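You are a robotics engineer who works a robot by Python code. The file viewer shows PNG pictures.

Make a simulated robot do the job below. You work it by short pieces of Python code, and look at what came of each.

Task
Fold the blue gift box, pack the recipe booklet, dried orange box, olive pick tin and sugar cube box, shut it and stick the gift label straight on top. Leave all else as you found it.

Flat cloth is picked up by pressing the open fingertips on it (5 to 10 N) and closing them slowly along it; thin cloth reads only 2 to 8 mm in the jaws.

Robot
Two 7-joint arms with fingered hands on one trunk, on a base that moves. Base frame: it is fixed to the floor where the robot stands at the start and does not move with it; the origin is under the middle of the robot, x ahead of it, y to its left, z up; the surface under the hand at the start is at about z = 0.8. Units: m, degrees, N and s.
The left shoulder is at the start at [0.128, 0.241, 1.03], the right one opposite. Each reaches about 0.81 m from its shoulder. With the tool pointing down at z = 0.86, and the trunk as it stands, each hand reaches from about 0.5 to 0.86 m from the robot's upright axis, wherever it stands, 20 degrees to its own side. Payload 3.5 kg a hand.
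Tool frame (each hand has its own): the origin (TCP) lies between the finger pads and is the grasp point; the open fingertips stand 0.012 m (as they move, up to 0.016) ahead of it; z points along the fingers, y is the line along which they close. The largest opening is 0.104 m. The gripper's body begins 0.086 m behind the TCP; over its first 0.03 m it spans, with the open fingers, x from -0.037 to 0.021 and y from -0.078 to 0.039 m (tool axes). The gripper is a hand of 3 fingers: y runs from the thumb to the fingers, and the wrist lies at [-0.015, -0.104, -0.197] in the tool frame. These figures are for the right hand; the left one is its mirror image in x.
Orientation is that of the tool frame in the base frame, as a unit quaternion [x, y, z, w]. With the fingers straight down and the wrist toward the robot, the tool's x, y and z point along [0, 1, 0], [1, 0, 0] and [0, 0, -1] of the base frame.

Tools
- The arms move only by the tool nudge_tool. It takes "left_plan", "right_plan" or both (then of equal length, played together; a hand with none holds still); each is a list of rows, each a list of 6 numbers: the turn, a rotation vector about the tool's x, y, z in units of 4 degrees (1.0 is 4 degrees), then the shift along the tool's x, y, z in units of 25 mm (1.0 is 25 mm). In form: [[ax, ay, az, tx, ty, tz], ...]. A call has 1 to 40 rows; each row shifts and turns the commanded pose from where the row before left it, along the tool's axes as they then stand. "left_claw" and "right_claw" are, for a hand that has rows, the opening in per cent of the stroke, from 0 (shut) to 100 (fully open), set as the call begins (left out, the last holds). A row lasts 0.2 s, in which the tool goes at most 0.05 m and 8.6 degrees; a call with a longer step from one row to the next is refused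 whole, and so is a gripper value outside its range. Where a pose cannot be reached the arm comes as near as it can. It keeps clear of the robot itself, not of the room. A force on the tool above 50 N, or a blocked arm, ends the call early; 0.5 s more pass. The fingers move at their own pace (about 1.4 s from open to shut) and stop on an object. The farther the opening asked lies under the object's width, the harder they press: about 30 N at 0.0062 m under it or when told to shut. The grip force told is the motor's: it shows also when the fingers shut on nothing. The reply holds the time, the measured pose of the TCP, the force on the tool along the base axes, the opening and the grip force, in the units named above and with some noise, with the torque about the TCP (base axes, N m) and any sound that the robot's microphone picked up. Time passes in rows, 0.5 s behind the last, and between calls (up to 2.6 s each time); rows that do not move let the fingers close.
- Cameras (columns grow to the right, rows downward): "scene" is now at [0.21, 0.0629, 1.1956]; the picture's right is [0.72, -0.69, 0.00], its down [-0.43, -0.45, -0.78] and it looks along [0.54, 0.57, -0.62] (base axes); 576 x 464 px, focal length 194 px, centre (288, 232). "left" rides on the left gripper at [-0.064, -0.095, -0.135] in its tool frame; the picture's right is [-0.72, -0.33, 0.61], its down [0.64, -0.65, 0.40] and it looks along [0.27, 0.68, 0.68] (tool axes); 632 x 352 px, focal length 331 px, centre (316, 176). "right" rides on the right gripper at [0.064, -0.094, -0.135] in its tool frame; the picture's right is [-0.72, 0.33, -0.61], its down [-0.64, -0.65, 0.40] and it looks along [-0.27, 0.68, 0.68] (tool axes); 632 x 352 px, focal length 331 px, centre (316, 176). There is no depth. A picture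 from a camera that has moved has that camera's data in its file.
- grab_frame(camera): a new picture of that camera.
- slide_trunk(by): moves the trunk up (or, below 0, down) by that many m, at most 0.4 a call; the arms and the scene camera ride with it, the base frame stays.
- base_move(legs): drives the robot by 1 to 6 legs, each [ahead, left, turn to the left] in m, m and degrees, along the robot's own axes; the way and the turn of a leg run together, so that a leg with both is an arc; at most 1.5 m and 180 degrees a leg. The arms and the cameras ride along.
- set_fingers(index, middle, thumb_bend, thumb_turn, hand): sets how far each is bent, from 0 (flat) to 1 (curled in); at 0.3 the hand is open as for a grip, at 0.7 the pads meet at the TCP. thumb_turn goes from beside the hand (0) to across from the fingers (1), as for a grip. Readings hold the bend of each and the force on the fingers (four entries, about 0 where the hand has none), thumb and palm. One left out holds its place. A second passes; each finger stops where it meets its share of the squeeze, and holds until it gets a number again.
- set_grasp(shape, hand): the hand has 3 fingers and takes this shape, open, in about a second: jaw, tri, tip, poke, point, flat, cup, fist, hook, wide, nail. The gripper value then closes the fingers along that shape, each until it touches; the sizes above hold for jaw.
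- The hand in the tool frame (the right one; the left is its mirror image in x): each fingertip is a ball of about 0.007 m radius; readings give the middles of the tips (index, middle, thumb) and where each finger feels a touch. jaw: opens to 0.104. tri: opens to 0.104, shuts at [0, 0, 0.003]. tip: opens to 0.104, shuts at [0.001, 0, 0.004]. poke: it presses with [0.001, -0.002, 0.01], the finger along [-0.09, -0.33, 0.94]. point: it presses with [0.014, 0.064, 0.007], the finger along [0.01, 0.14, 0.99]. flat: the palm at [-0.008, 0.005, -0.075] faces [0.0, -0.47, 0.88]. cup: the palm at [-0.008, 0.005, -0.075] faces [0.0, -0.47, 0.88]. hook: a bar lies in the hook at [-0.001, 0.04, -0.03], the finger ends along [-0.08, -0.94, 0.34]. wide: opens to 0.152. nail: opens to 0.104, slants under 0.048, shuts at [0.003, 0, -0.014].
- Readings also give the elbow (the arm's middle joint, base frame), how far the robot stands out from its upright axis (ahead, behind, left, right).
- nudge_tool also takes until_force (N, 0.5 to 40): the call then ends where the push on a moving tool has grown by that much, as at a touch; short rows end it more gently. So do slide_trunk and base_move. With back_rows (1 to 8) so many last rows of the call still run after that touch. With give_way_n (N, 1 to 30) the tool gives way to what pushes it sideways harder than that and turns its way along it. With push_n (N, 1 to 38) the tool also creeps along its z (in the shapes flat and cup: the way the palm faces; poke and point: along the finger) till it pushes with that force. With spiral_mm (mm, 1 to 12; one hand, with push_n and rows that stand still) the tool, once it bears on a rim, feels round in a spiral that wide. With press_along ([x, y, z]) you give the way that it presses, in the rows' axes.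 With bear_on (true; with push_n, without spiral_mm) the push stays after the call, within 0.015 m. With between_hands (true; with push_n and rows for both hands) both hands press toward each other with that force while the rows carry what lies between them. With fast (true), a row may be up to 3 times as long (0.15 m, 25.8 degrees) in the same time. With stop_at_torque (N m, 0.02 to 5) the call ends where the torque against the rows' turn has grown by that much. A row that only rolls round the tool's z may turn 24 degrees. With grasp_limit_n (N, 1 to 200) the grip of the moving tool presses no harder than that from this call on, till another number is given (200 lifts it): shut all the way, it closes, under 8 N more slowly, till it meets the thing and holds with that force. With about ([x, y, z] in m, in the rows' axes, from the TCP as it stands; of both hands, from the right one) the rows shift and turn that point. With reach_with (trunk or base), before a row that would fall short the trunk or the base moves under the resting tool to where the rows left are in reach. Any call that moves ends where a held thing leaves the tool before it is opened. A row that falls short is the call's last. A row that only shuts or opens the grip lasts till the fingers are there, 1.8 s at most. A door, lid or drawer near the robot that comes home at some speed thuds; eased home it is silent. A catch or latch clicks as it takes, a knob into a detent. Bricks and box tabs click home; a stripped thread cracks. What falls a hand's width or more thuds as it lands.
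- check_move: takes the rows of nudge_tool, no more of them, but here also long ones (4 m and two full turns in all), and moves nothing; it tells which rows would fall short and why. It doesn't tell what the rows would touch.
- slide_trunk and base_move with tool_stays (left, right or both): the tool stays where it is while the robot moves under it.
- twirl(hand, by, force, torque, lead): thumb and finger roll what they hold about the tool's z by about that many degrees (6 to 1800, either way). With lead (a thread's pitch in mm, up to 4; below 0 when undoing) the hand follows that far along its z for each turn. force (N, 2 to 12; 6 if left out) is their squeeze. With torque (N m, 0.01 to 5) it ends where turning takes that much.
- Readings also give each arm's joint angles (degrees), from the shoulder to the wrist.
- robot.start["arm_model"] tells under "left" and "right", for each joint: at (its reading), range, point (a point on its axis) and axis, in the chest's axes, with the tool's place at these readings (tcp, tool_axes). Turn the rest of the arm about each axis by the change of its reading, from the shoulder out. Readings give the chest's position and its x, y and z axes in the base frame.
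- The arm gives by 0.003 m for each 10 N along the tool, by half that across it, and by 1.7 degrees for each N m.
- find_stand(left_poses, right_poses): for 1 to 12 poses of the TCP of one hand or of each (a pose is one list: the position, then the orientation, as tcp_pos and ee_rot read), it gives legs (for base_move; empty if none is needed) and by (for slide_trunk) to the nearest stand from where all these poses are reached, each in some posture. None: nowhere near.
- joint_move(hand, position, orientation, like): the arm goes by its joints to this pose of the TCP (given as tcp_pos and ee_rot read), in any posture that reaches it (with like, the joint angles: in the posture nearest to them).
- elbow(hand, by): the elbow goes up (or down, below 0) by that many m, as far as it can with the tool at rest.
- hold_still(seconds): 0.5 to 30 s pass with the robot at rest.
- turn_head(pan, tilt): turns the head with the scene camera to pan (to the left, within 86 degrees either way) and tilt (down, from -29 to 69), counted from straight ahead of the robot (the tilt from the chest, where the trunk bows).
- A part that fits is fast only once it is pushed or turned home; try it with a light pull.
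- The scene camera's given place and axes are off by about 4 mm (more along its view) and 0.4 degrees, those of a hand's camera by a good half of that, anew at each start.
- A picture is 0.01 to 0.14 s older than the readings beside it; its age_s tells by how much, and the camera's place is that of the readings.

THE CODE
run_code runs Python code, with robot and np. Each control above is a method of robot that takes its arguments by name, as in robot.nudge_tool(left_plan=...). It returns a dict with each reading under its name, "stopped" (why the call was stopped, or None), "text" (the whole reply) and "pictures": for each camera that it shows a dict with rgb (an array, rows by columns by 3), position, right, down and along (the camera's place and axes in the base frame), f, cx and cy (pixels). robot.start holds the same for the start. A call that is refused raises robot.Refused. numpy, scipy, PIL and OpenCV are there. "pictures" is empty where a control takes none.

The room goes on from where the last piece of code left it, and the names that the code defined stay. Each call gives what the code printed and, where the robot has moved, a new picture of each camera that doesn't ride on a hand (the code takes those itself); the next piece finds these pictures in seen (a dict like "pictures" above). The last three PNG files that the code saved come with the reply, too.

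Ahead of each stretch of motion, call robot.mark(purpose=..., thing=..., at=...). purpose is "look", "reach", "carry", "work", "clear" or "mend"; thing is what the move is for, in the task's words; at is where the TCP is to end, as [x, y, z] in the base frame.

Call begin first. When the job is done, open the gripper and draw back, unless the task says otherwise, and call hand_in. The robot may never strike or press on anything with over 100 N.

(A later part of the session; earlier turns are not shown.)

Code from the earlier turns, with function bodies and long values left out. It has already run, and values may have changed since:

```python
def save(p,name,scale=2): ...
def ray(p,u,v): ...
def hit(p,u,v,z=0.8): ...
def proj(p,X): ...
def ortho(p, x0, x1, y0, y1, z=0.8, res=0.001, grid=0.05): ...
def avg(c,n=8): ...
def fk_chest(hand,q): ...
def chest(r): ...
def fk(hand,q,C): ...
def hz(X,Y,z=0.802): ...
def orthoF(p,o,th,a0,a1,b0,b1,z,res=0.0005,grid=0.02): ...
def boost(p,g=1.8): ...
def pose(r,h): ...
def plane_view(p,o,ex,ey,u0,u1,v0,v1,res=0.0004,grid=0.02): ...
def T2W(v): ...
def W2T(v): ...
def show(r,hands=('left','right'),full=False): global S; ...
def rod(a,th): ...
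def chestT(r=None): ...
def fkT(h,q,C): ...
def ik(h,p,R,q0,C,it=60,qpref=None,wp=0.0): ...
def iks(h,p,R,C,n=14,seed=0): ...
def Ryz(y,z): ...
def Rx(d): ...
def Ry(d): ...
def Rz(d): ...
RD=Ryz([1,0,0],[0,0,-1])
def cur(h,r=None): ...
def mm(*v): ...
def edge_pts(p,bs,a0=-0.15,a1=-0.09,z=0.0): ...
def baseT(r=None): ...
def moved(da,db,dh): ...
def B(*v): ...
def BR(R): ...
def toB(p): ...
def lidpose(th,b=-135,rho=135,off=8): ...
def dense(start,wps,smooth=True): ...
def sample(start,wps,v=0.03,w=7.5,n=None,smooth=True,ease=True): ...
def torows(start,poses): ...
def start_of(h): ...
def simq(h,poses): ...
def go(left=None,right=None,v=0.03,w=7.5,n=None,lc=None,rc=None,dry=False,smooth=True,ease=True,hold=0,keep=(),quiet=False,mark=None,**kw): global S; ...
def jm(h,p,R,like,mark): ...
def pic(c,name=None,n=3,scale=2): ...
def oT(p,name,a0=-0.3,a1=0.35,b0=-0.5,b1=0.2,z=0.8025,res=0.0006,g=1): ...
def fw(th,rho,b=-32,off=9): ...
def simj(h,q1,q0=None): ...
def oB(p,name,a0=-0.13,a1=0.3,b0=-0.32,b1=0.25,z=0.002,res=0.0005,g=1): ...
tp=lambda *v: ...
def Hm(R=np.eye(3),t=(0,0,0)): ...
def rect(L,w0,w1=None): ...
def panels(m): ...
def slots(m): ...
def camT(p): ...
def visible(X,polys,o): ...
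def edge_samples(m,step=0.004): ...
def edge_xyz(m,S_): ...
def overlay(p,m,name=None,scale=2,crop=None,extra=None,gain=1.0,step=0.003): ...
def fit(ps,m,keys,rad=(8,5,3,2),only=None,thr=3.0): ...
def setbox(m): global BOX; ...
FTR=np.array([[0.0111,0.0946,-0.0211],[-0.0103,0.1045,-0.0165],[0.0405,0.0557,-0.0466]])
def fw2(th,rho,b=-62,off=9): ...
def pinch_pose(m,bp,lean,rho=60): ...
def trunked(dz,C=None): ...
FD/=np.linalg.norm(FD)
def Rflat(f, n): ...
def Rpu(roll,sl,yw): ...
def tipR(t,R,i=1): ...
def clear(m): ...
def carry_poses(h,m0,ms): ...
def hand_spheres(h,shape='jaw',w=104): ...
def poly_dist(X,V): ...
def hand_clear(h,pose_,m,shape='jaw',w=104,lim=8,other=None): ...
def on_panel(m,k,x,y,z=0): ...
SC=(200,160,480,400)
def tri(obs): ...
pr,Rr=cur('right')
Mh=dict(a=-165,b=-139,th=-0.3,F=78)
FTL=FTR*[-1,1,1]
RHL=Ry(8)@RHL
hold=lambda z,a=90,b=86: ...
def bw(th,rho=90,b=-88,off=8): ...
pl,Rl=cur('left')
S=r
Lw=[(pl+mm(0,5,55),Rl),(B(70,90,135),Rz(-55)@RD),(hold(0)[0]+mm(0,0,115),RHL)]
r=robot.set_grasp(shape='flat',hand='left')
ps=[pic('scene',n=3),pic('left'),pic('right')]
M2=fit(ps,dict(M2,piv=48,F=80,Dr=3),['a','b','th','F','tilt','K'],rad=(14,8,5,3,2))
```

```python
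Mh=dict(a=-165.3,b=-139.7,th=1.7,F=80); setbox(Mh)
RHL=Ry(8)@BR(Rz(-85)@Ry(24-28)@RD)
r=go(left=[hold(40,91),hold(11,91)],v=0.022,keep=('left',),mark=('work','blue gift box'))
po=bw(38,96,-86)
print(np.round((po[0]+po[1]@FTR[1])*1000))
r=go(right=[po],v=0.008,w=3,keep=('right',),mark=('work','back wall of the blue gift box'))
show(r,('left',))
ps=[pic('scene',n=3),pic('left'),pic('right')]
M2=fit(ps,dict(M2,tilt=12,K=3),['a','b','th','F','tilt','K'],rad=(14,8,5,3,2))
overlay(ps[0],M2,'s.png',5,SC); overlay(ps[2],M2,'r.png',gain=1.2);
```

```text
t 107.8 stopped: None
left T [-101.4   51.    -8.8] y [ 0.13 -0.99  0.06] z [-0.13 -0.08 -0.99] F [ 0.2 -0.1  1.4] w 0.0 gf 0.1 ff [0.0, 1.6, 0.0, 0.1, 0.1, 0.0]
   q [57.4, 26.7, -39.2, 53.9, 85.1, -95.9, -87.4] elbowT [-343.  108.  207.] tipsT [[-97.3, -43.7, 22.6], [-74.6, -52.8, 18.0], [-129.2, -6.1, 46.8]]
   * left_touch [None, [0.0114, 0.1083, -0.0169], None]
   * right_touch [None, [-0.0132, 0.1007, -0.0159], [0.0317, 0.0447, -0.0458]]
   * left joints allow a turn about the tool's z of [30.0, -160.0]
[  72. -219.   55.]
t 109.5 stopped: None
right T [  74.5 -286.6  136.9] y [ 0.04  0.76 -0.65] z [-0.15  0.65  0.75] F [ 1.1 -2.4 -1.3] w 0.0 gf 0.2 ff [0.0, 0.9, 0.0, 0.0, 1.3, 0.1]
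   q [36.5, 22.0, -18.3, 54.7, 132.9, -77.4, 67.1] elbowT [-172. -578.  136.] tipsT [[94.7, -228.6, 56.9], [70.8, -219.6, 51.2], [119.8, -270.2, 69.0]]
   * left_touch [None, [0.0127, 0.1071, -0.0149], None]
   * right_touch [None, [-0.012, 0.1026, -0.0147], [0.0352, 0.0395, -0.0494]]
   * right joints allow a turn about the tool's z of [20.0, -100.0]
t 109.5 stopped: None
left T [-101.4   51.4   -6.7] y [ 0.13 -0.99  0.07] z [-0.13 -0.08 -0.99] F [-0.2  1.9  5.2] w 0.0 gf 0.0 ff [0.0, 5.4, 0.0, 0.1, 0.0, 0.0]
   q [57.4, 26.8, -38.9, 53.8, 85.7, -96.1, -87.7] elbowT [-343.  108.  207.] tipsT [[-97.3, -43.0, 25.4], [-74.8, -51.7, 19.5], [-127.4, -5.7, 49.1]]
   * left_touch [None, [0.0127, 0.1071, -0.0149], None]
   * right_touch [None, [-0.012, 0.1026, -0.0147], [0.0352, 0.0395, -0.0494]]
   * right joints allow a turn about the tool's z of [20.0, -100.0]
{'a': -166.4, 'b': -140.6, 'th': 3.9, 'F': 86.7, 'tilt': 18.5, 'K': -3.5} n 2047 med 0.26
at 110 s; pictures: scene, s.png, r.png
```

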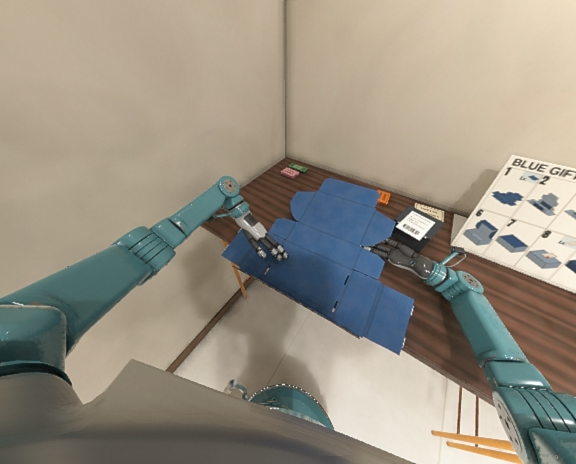

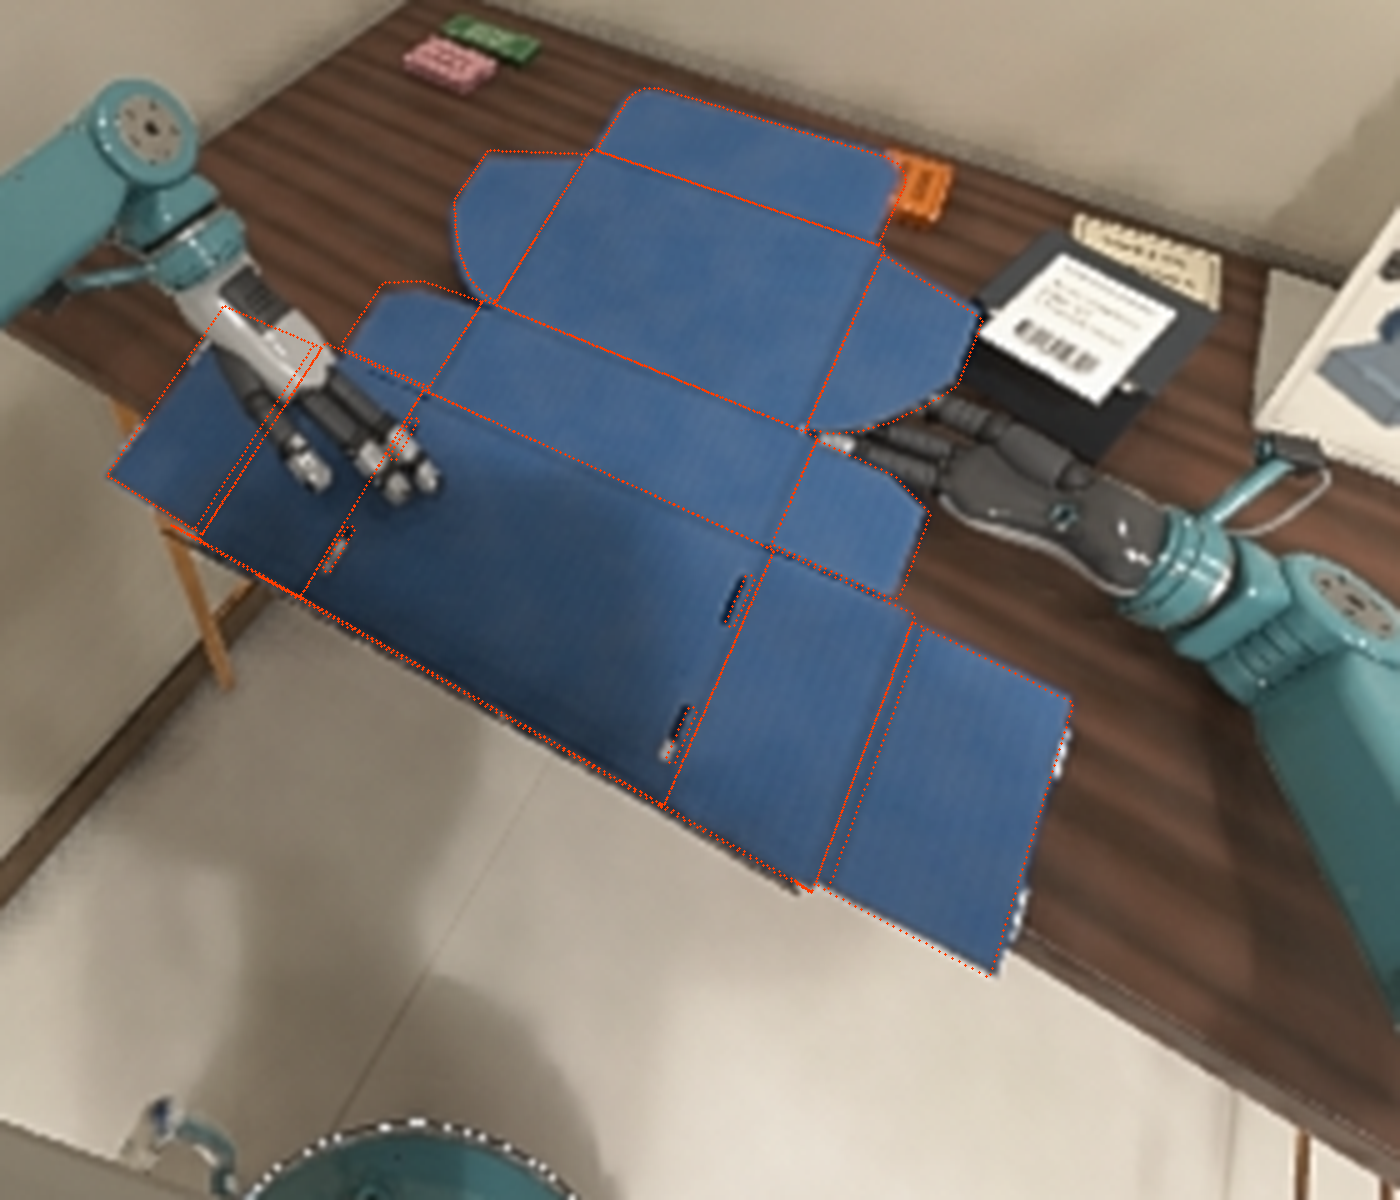

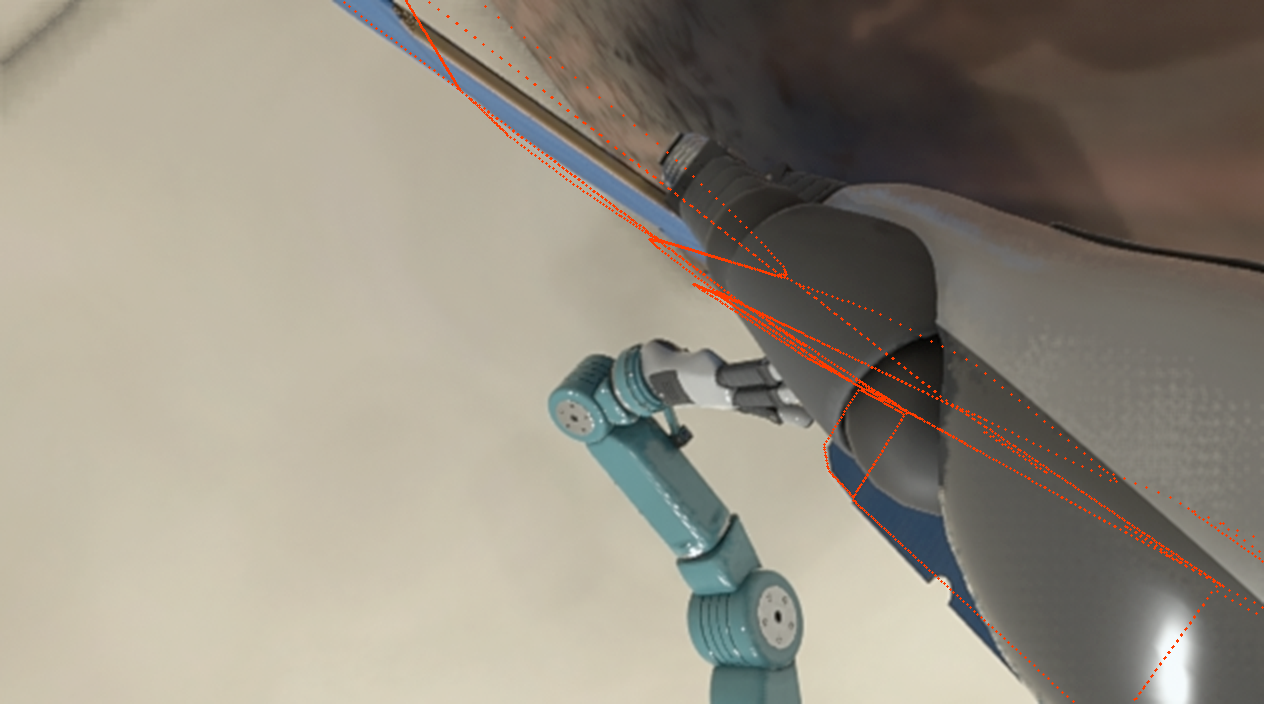

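```python
Mh=dict(a=-166.4,b=-140.6,th=3.9,F=80)
pr,Rr=start_of('right'); tip=pr+Rr@FTR[1]; f=Rr@FD
R1=rod(f,np.radians(14))@Rr
print('thumb dz',((R1-Rr)@FTR[2]-(R1-Rr)@FTR[1])*1000)
po=(tip+mm(0,2,2)-R1@FTR[1],R1)
pl,Rl=start_of('left')
go(right=[po],dry=True)
r=go(right=[po],n=2,keep=('right',),mark=('work','back wall of the blue gift box'),quiet=True)
r=go(left=[(pl+mm(0,0,-20),Rl)],v=0.005,hold=2,keep=('left',),mark=('work','blue gift box'))
show(r,('right',))
ps=[pic('scene',n=3),pic('left'),pic('right')]
M2=fit(ps,dict(M2,tilt=3,K=28,Dr=0),['a','b','th','F','tilt','K'],rad=(20,14,8,5,3,2))
overlay(ps[0],M2,'s.png',5,SC); overlay(ps[2],M2,'r.png',gain=1.2);
```

```text
thumb dz [ -0.5384  -2.8059 -12.079 ]
right model: err 0.0000 q [ 32.  23. -18.  62. 134. -69.  81.] elbow [-185. -588.  127.] wrist [  69. -493.   59.]
CHECK 2 rows: every row is in reach
right fingertips at the last pose, as now bent (base frame): [[0.413, 0.294, 0.853], [0.39, 0.302, 0.854], [0.441, 0.252, 0.86]]
t 112.5 stopped: None
left T [-101.6   50.8  -20.8] y [ 0.13 -0.99  0.11] z [-0.11 -0.13 -0.99] F [-1.9  5.9 16.8] w 0.0 gf 0.1 ff [0.0, 17.4, 0.0, 0.0, 0.0, 0.0]
   q [57.2, 25.5, -38.1, 48.7, 86.5, -95.3, -92.6] elbowT [-343.  103.  204.] tipsT [[-98.0, -42.1, 15.7], [-75.7, -53.0, 14.0], [-128.5, -3.8, 37.1]]
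   * left_mean force [-1.7, 5.24, 16.86]
   * left_touch [None, [0.0118, 0.1106, -0.0207], None]
   * right_mean force [0.16, -0.91, -4.36]
   * right_touch [None, [-0.0134, 0.1031, -0.0167], None]
   * left joints allow a turn about the tool's z of [20.0, -170.0]
t 112.5 stopped: None
right T [  89.1 -284.7  136.2] y [-0.07  0.75 -0.66] z [0.07 0.66 0.75] F [ 0.3 -0.1 -4.4] w 0.0 gf 0.0 ff [0.0, 4.4, 0.0, 0.1, 0.0, 0.0]
   q [32.7, 23.1, -18.1, 61.7, 134.3, -68.5, 81.2] elbowT [-183. -586.  129.] tipsT [[92.8, -228.5, 52.5], [69.1, -218.0, 51.7], [121.9, -273.4, 60.6]]
   * left_mean force [-1.7, 5.24, 16.86]
   * left_touch [None, [0.0118, 0.1106, -0.0207], None]
   * right_mean force [0.16, -0.91, -4.36]
   * right_touch [None, [-0.0134, 0.1031, -0.0167], None]
   * left joints allow a turn about the tool's z of [20.0, -170.0]
{'a': -166.3, 'b': -142.3, 'th': 3.9, 'F': 86.0, 'tilt': 14.1, 'K': 7.0} n 1910 med 0.28
at 113 s; pictures: scene, s.png, r.png
```

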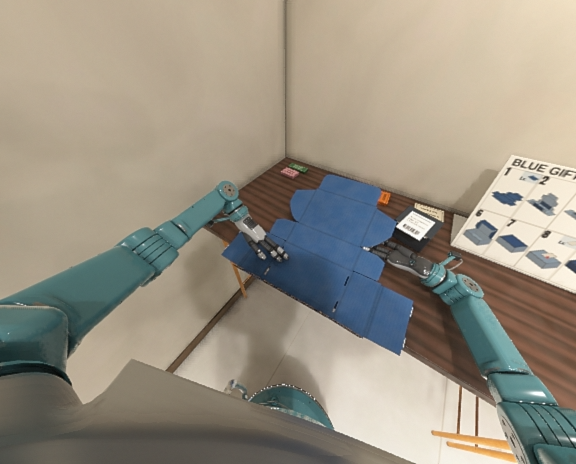

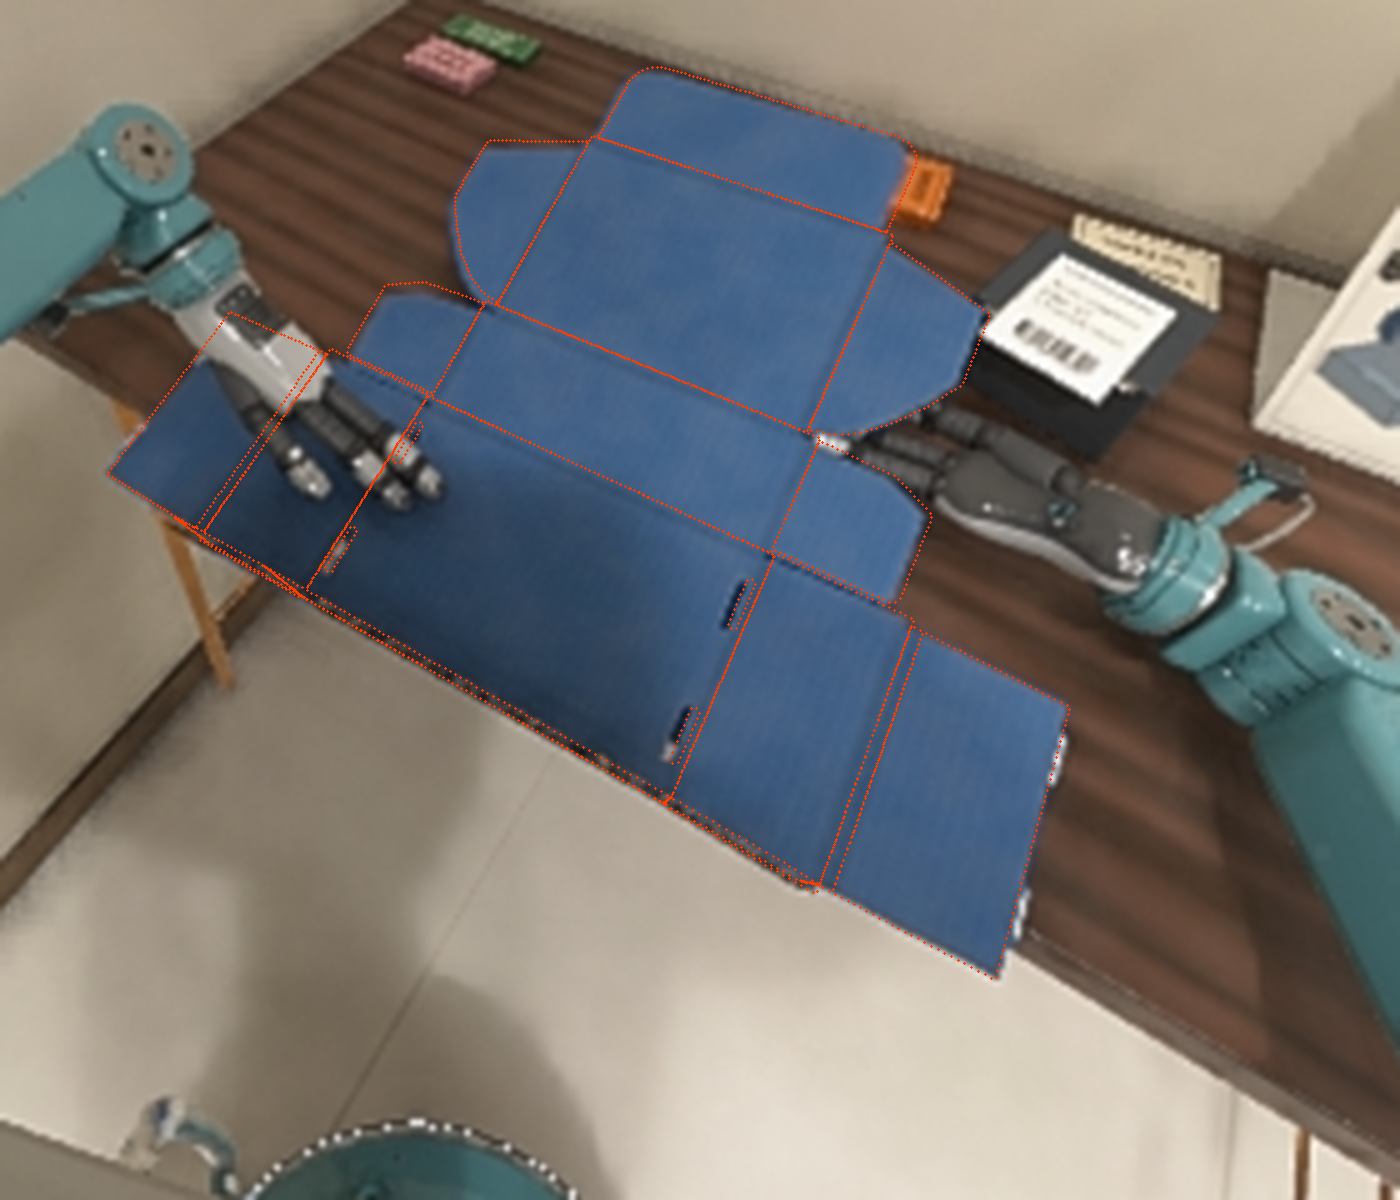

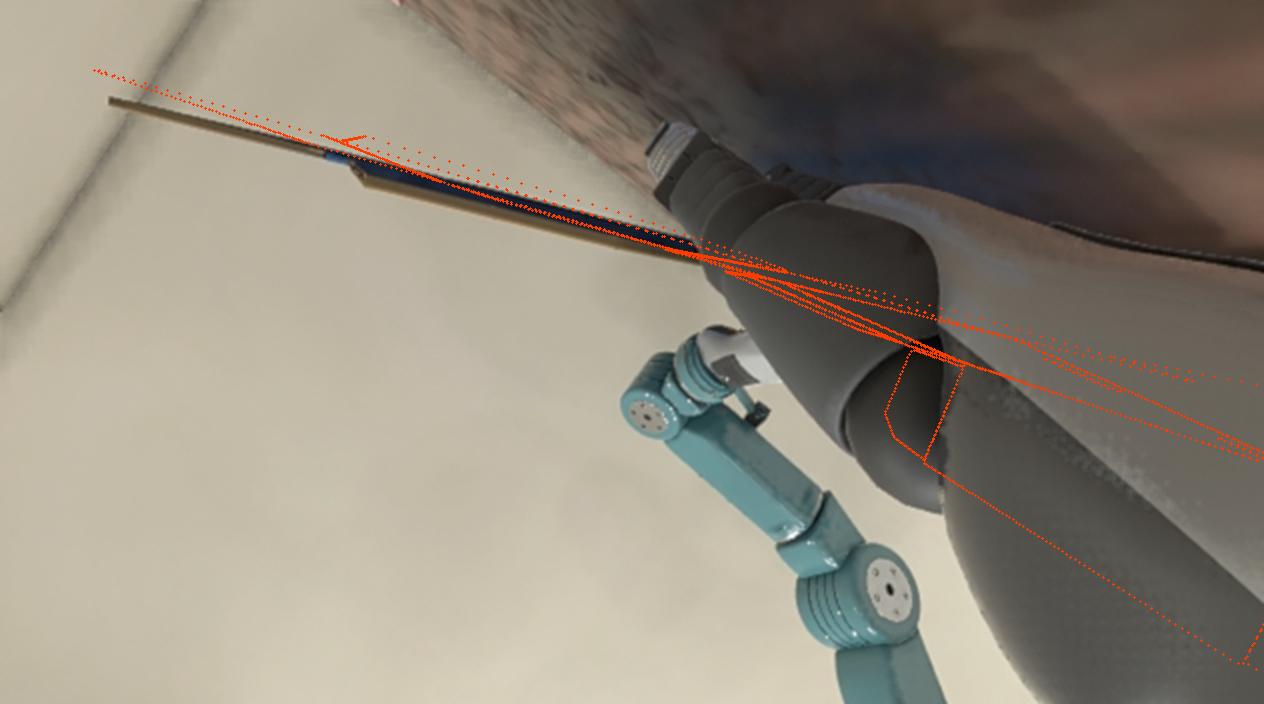

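```python
import inspect
_old=panels
def panels(m):
    g=lambda k:m.get(k,0.0)
    if not g('roll'): return _old(m)
    pl,Ms=_old(m); o=mm(m['a'],m['b'],2.3)+Rz(m['th'])@mm(0,119,0); Rr_=Rz(m['th'])@Rx(-g('roll'))@Rz(-m['th'])
    Tm=Hm(Rr_,(o-Rr_@o)*1000)
    return {k:(v-o)@Rr_.T+o for k,v in pl.items()},{k:Tm@v for k,v in Ms.items()}
M2=fit(ps,dict(M2,tilt=9,K=10,roll=3,Sl=4,piv=54),['a','b','th','F','tilt','K','roll','Sl','L'],rad=(10,8,5,3,2))
pl,Rl=start_of('left')
r=go(left=[(pl+mm(0,3,-11),Rl)],v=0.004,hold=2,keep=('left',),mark=('work','blue gift box'))
show(r,('right',))
ps=[pic('scene',n=3),pic('left'),pic('right')]
M2=fit(ps,M2,['a','b','th','F','tilt','K','roll','Sl'],rad=(20,14,8,5,3,2))
overlay(ps[0],M2,'s.png',5,SC); overlay(ps[2],M2,'r.png',gain=1.2);
```

```text
{'a': -166.8, 'b': -141.7, 'th': 3.7, 'F': 82.1, 'tilt': 10.9, 'K': 8.6, 'roll': 1.8, 'Sl': 1.6, 'L': 3.9} n 2135 med 0.17
t 114.3 stopped: None
left T [-98.8  49.7 -28.3] y [ 0.12 -0.98  0.13] z [-0.1  -0.14 -0.98] F [-1.   0.8 20.5] w 0.0 gf 0.1 ff [0.1, 21.2, 0.1, 0.0, 0.1, 0.0]
   q [57.7, 24.3, -38.2, 44.8, 86.5, -95.0, -95.9] elbowT [-339.   99.  206.] tipsT [[-96.2, -42.6, 9.5], [-72.5, -53.4, 6.6], [-126.6, -3.9, 30.1]]
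   * left_mean force [-1.35, 0.33, 21.62]
   * left_touch [None, [0.0105, 0.1088, -0.0192], None]
   * right_mean force [0.03, 0.09, -4.55]
   * right_touch [None, [-0.0146, 0.1026, -0.0164], None]
   * left joints allow a turn about the tool's z of [20.0, -240.0]
t 114.3 stopped: None
right T [  89.2 -283.9  136. ] y [-0.07  0.75 -0.66] z [0.07 0.66 0.75] F [ 0.6  0.9 -3.8] w 0.0 gf 0.0 ff [0.0, 3.8, 0.0, 0.1, 0.1, 0.0]
   q [32.7, 23.0, -18.0, 61.6, 134.4, -68.6, 81.1] elbowT [-183. -586.  129.] tipsT [[93.0, -227.6, 52.4], [70.5, -217.7, 53.5], [122.0, -272.4, 60.4]]
   * left_mean force [-1.35, 0.33, 21.62]
   * left_touch [None, [0.0105, 0.1088, -0.0192], None]
   * right_mean force [0.03, 0.09, -4.55]
   * right_touch [None, [-0.0146, 0.1026, -0.0164], None]
   * left joints allow a turn about the tool's z of [20.0, -240.0]
{'a': -167.4, 'b': -138.6, 'th': 3.3, 'F': 71.2, 'tilt': 2.2, 'K': 30.5, 'roll': 0.7, 'Sl': 1.1} n 2263 med 0.21
at 115 s; pictures: scene, s.png, r.png
```

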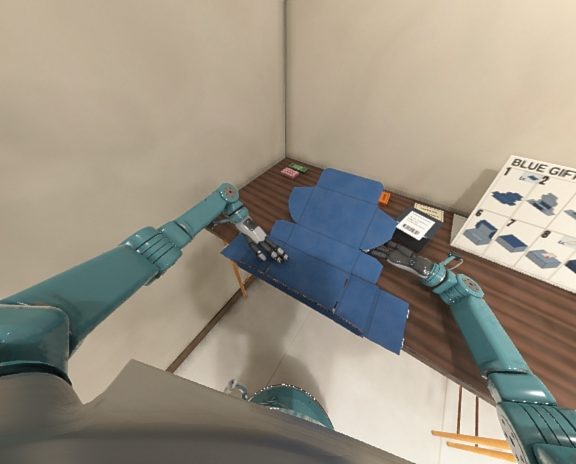

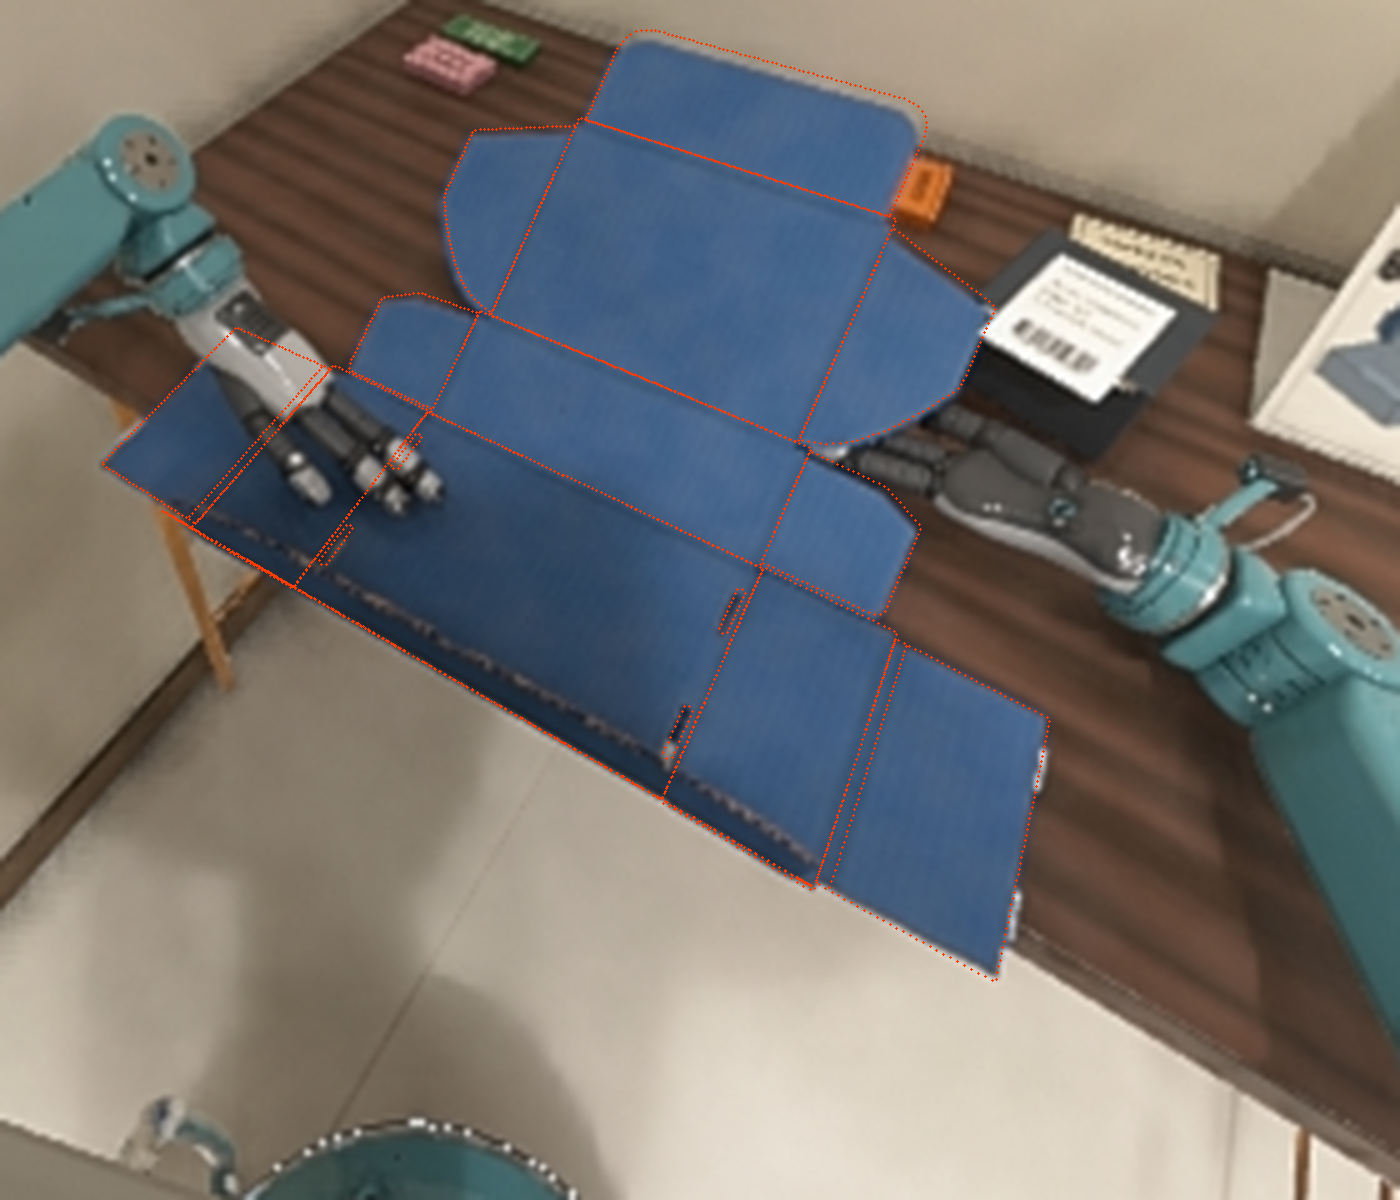

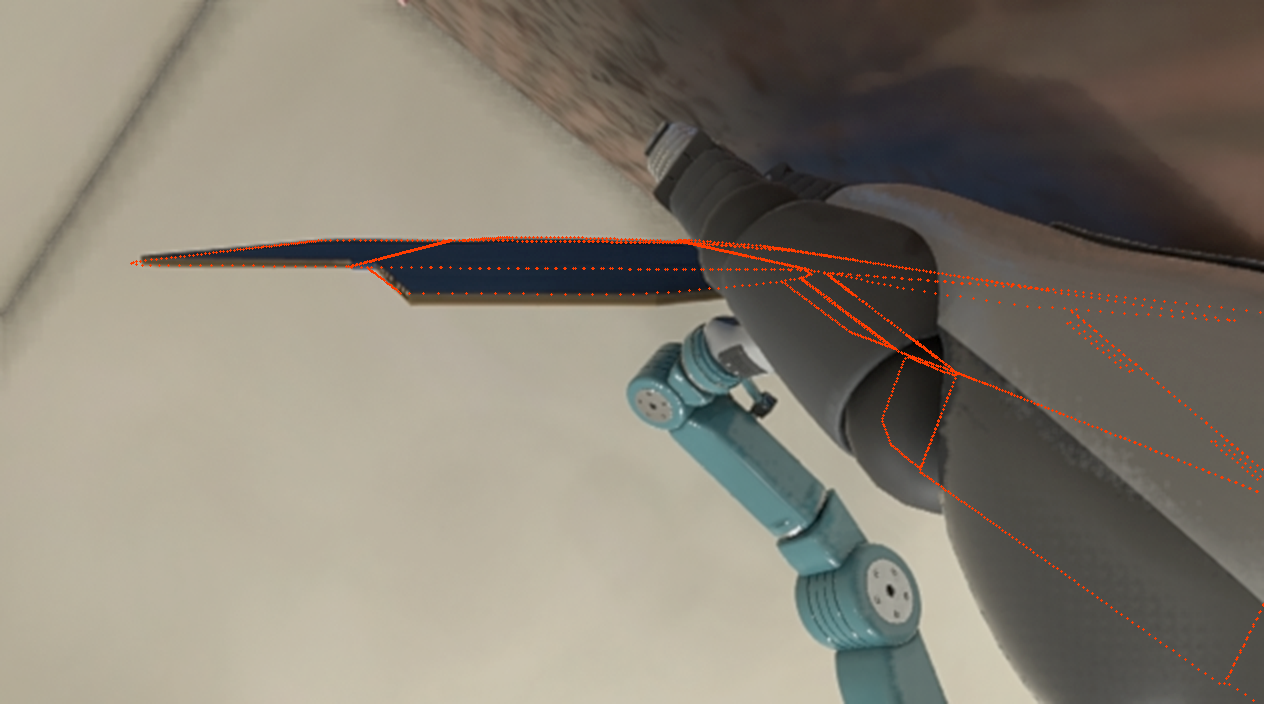

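```python
Mh=dict(a=-167.4,b=-139.5,th=3.3,F=80); setbox(Mh)
print(toB(cur('right')[0]+cur('right')[1]@np.array(S['right_fingertips'][1])))
def bw(th,rho=91,b=-90,off=6):
    k=[33,50,90,140]; roll=np.interp(th,k,[-3,16,60,108]); yw=np.interp(th,k,[0,0,-3,-3])
    t=np.radians(th); tip=B(154+rho*np.cos(t)+off*np.sin(t),b,1+rho*np.sin(t)-off*np.cos(t))
    for sl in np.arange(7,30,0.5):
        R=BR(Rpu(roll,sl,yw)); p=tip-R@FTR[1]
        if (p+R@mm(-15,-104,-197))[2]>0.056: break
    return p,R
r=go(right=[bw(t) for t in [45,55,65,75,85,95,105]],v=0.014,w=6,hold=2,keep=('right',),mark=('work','back wall of the blue gift box'))
show(r,('left',))
ps=[pic('scene',n=3),pic('left'),pic('right')]
M2=fit(ps,dict(M2,K=103,F=80,L=0,roll=0,tilt=0,Sl=0),['a','b','th','F','tilt','K','L'],rad=(14,8,5,3,2))
SC=(170,110,470,380)
overlay(ps[0],M2,'s.png',4,SC); overlay(ps[1],M2,'l.png',gain=1.2); overlay(ps[2],M2,'r.png',gain=1.2);
```

```text
[233.0065 -91.7269  52.1705]
t 118.4 stopped: None
right T [ -75.4 -308.5  131. ] y [ 0.36  0.91 -0.23] z [-0.9   0.4   0.18] F [ 1.3 -0.4  1.3] w 0.0 gf 0.2 ff [0.0, 2.2, 0.0, 0.0, 0.0, 0.0]
   q [30.6, 25.4, -17.4, 74.8, 119.8, -91.9, 17.8] elbowT [-191. -602.  127.] tipsT [[-15.3, -228.8, 115.6], [-24.0, -221.8, 92.0], [-3.2, -270.6, 147.8]]
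   * left_mean force [-0.69, -2.74, 23.84]
   * left_touch [None, [0.0106, 0.1064, -0.0166], None]
   * right_mean force [2.26, -0.28, 1.34]
   * right_touch [None, [-0.0138, 0.1034, -0.0152], None]
   * right joints allow a turn about the tool's z of [100.0, -60.0]
t 118.4 stopped: None
left T [-97.9  47.9 -25.9] y [ 0.12 -0.98  0.13] z [-0.1  -0.15 -0.98] F [-1.5 -1.5 23.5] w 0.0 gf 0.1 ff [0.1, 23.3, 0.0, 0.0, 0.1, 0.0]
   q [57.7, 24.3, -38.0, 45.2, 86.7, -95.1, -95.6] elbowT [-339.   99.  203.] tipsT [[-95.5, -44.2, 12.3], [-72.3, -53.5, 8.1], [-125.8, -5.3, 32.7]]
   * left_mean force [-0.69, -2.74, 23.84]
   * left_touch [None, [0.0106, 0.1064, -0.0166], None]
   * right_mean force [2.26, -0.28, 1.34]
   * right_touch [None, [-0.0138, 0.1034, -0.0152], None]
   * right joints allow a turn about the tool's z of [100.0, -60.0]
{'a': -166.3, 'b': -138.0, 'th': 3.3, 'F': 68.1, 'tilt': 0.8, 'K': 104.0, 'L': -1.9} n 1776 med 0.21
at 118 s; pictures: scene, s.png, l.png, r.png
```

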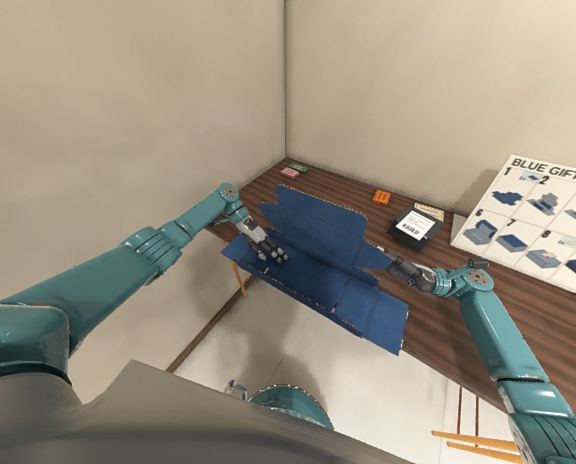

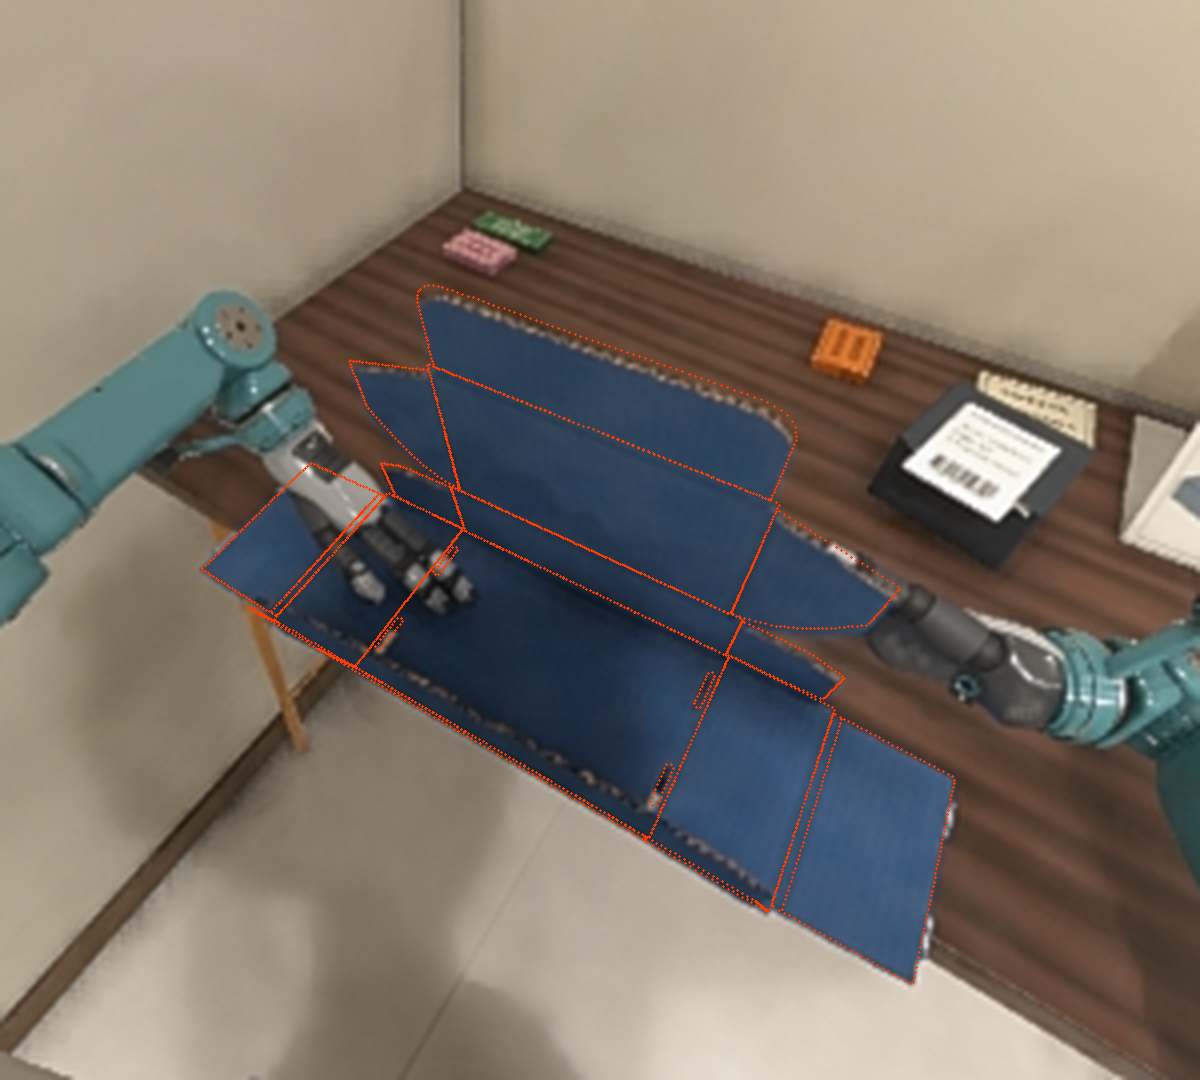

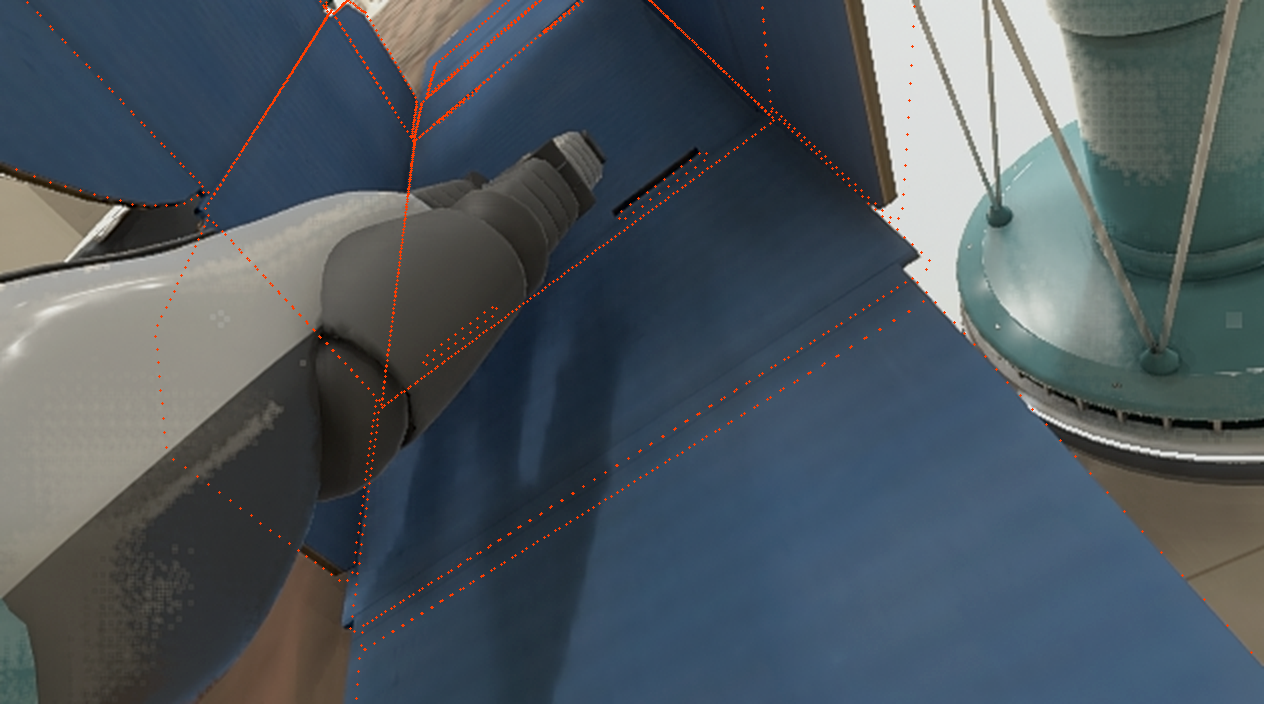

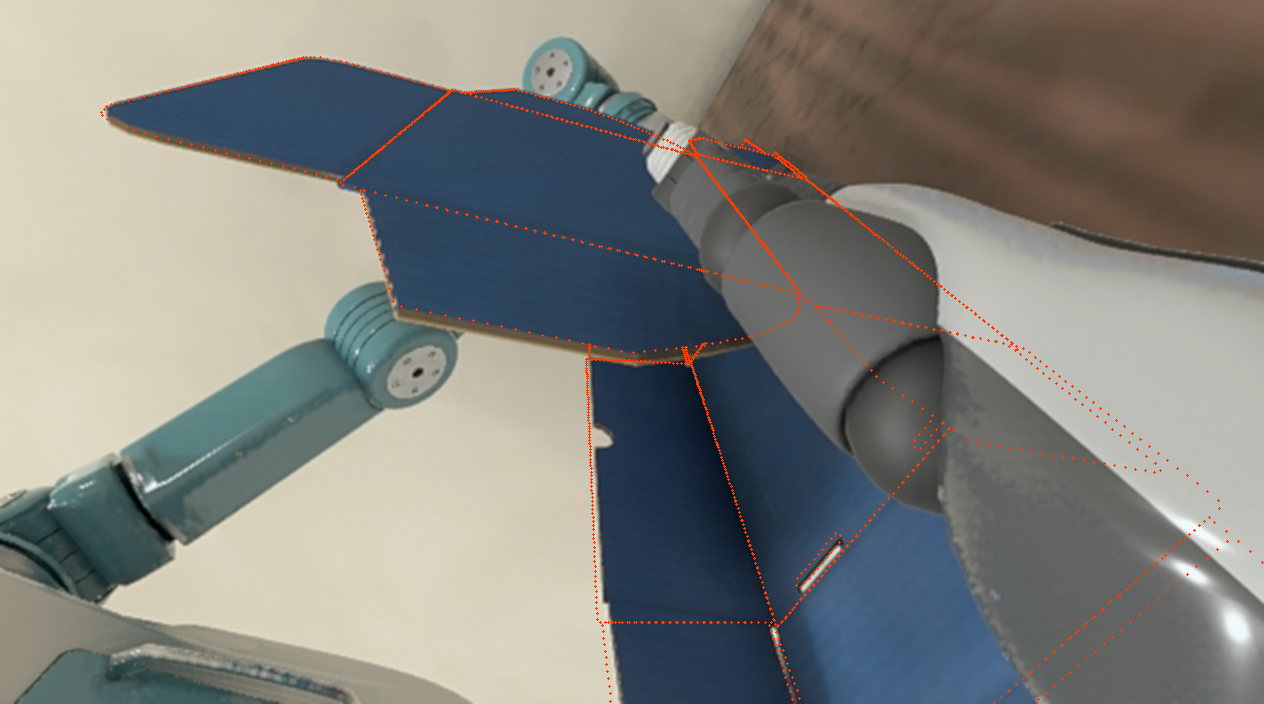

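```python
Mh=dict(a=-166.5,b=-138.5,th=3.3,F=79); setbox(Mh)
pl,Rl=cur('left'); tipL=pl+Rl@np.array(S['left_fingertips'][1])
for yw in [0,12,20,26]:
    Z=Rz(yw); po=(tipL+Z@(pl-tipL),Z@Rl)
    for K in (133,140): print(yw,K,{k:v for k,v in hand_clear('left',po,dict(Mh,K=K,L=1),'flat',lim=7).items() if 'base' not in k and 'table' not in k})
```

```text
0 133 {'middle-EKl': -10, 'palm-EKl': -8}
0 140 {'middle-K': 2, 'palm-Dl': 7, 'middle-EKl': -10, 'palm-EKl': -2}
12 133 {'middle-EKl': 6, 'palm-EKl': 3}
12 140 {'middle-Dl': 5, 'palm-Dl': 3, 'middle-EKl': -1, 'palm-EKl': 1}
20 133 {}
20 140 {'middle-Dl': 2, 'palm-Dl': 2, 'middle-EKl': 7}
26 133 {}
26 140 {'middle-Dl': 3, 'palm-Dl': 0}
at 118 s; pictures: none, as the robot has not moved
```

```python
pc,Rc=start_of('left'); Z=Rz(20)
r=go(left=[(tipL+Z@(pc-tipL),Z@Rc)],right=[bw(112),bw(120)],w=5,keep=('left','right'),mark=('work','back wall of the blue gift box'),quiet=True)
r=go(right=[bw(130),bw(138),bw(143)],v=0.01,w=5,hold=6,keep=('right',),mark=('work','back wall of the blue gift box'))
show(r,('left',))
ps=[pic('scene',n=3),pic('left'),pic('right')]
M2=fit(ps,dict(M2,K=139,F=80,L=0),['a','b','th','F','K','L'],rad=(14,8,5,3,2))
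overlay(ps[0],M2,'s.png',4,SC); overlay(ps[1],M2,'l.png',gain=1.2); overlay(ps[2],M2,'r.png',gain=1.2);
```

```text
t 123.1 stopped: None
right T [-131.5 -314.5   65.4] y [0.35 0.93 0.05] z [-0.88  0.35 -0.32] F [ 1.7 -1.7  3.6] w 0.0 gf 0.0 ff [0.0, 3.9, 0.0, 0.0, 0.0, 0.0]
   q [21.7, 28.3, -17.9, 89.1, 107.3, -86.2, -9.7] elbowT [-229. -628.  117.] tipsT [[-79.4, -231.7, 90.3], [-72.6, -222.3, 66.7], [-83.7, -275.7, 121.5]]
   * left_mean force [0.02, -2.14, 22.76]
   * left_touch [None, [0.0114, 0.1054, -0.0161], None]
   * right_mean force [2.51, -1.35, 3.76]
   * right_touch [None, [-0.0129, 0.1058, -0.0161], None]
   * right joints allow a turn about the tool's z of [180.0, -60.0]
t 123.1 stopped: None
left T [-133.4   34.   -26.5] y [ 0.45 -0.88  0.14] z [-0.04 -0.17 -0.98] F [ 0.2 -2.1 22.5] w 0.0 gf 0.2 ff [0.0, 22.7, 0.0, 0.0, 0.1, 0.0]
   q [39.2, 36.6, -31.5, 77.0, 89.0, -79.2, -69.4] elbowT [-430.  126.  169.] tipsT [[-99.4, -51.5, 12.1], [-75.0, -51.7, 6.9], [-141.3, -25.4, 32.4]]
   * left_mean force [0.02, -2.14, 22.76]
   * left_touch [None, [0.0114, 0.1054, -0.0161], None]
   * right_mean force [2.51, -1.35, 3.76]
   * right_touch [None, [-0.0129, 0.1058, -0.0161], None]
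   * right joints allow a turn about the tool's z of [180.0, -60.0]
{'a': -167.2, 'b': -139.7, 'th': 3.2, 'F': 79.6, 'K': 133.5, 'L': 5.9} n 1452 med 0.4
at 123 s; pictures: scene, s.png, l.png, r.png
```

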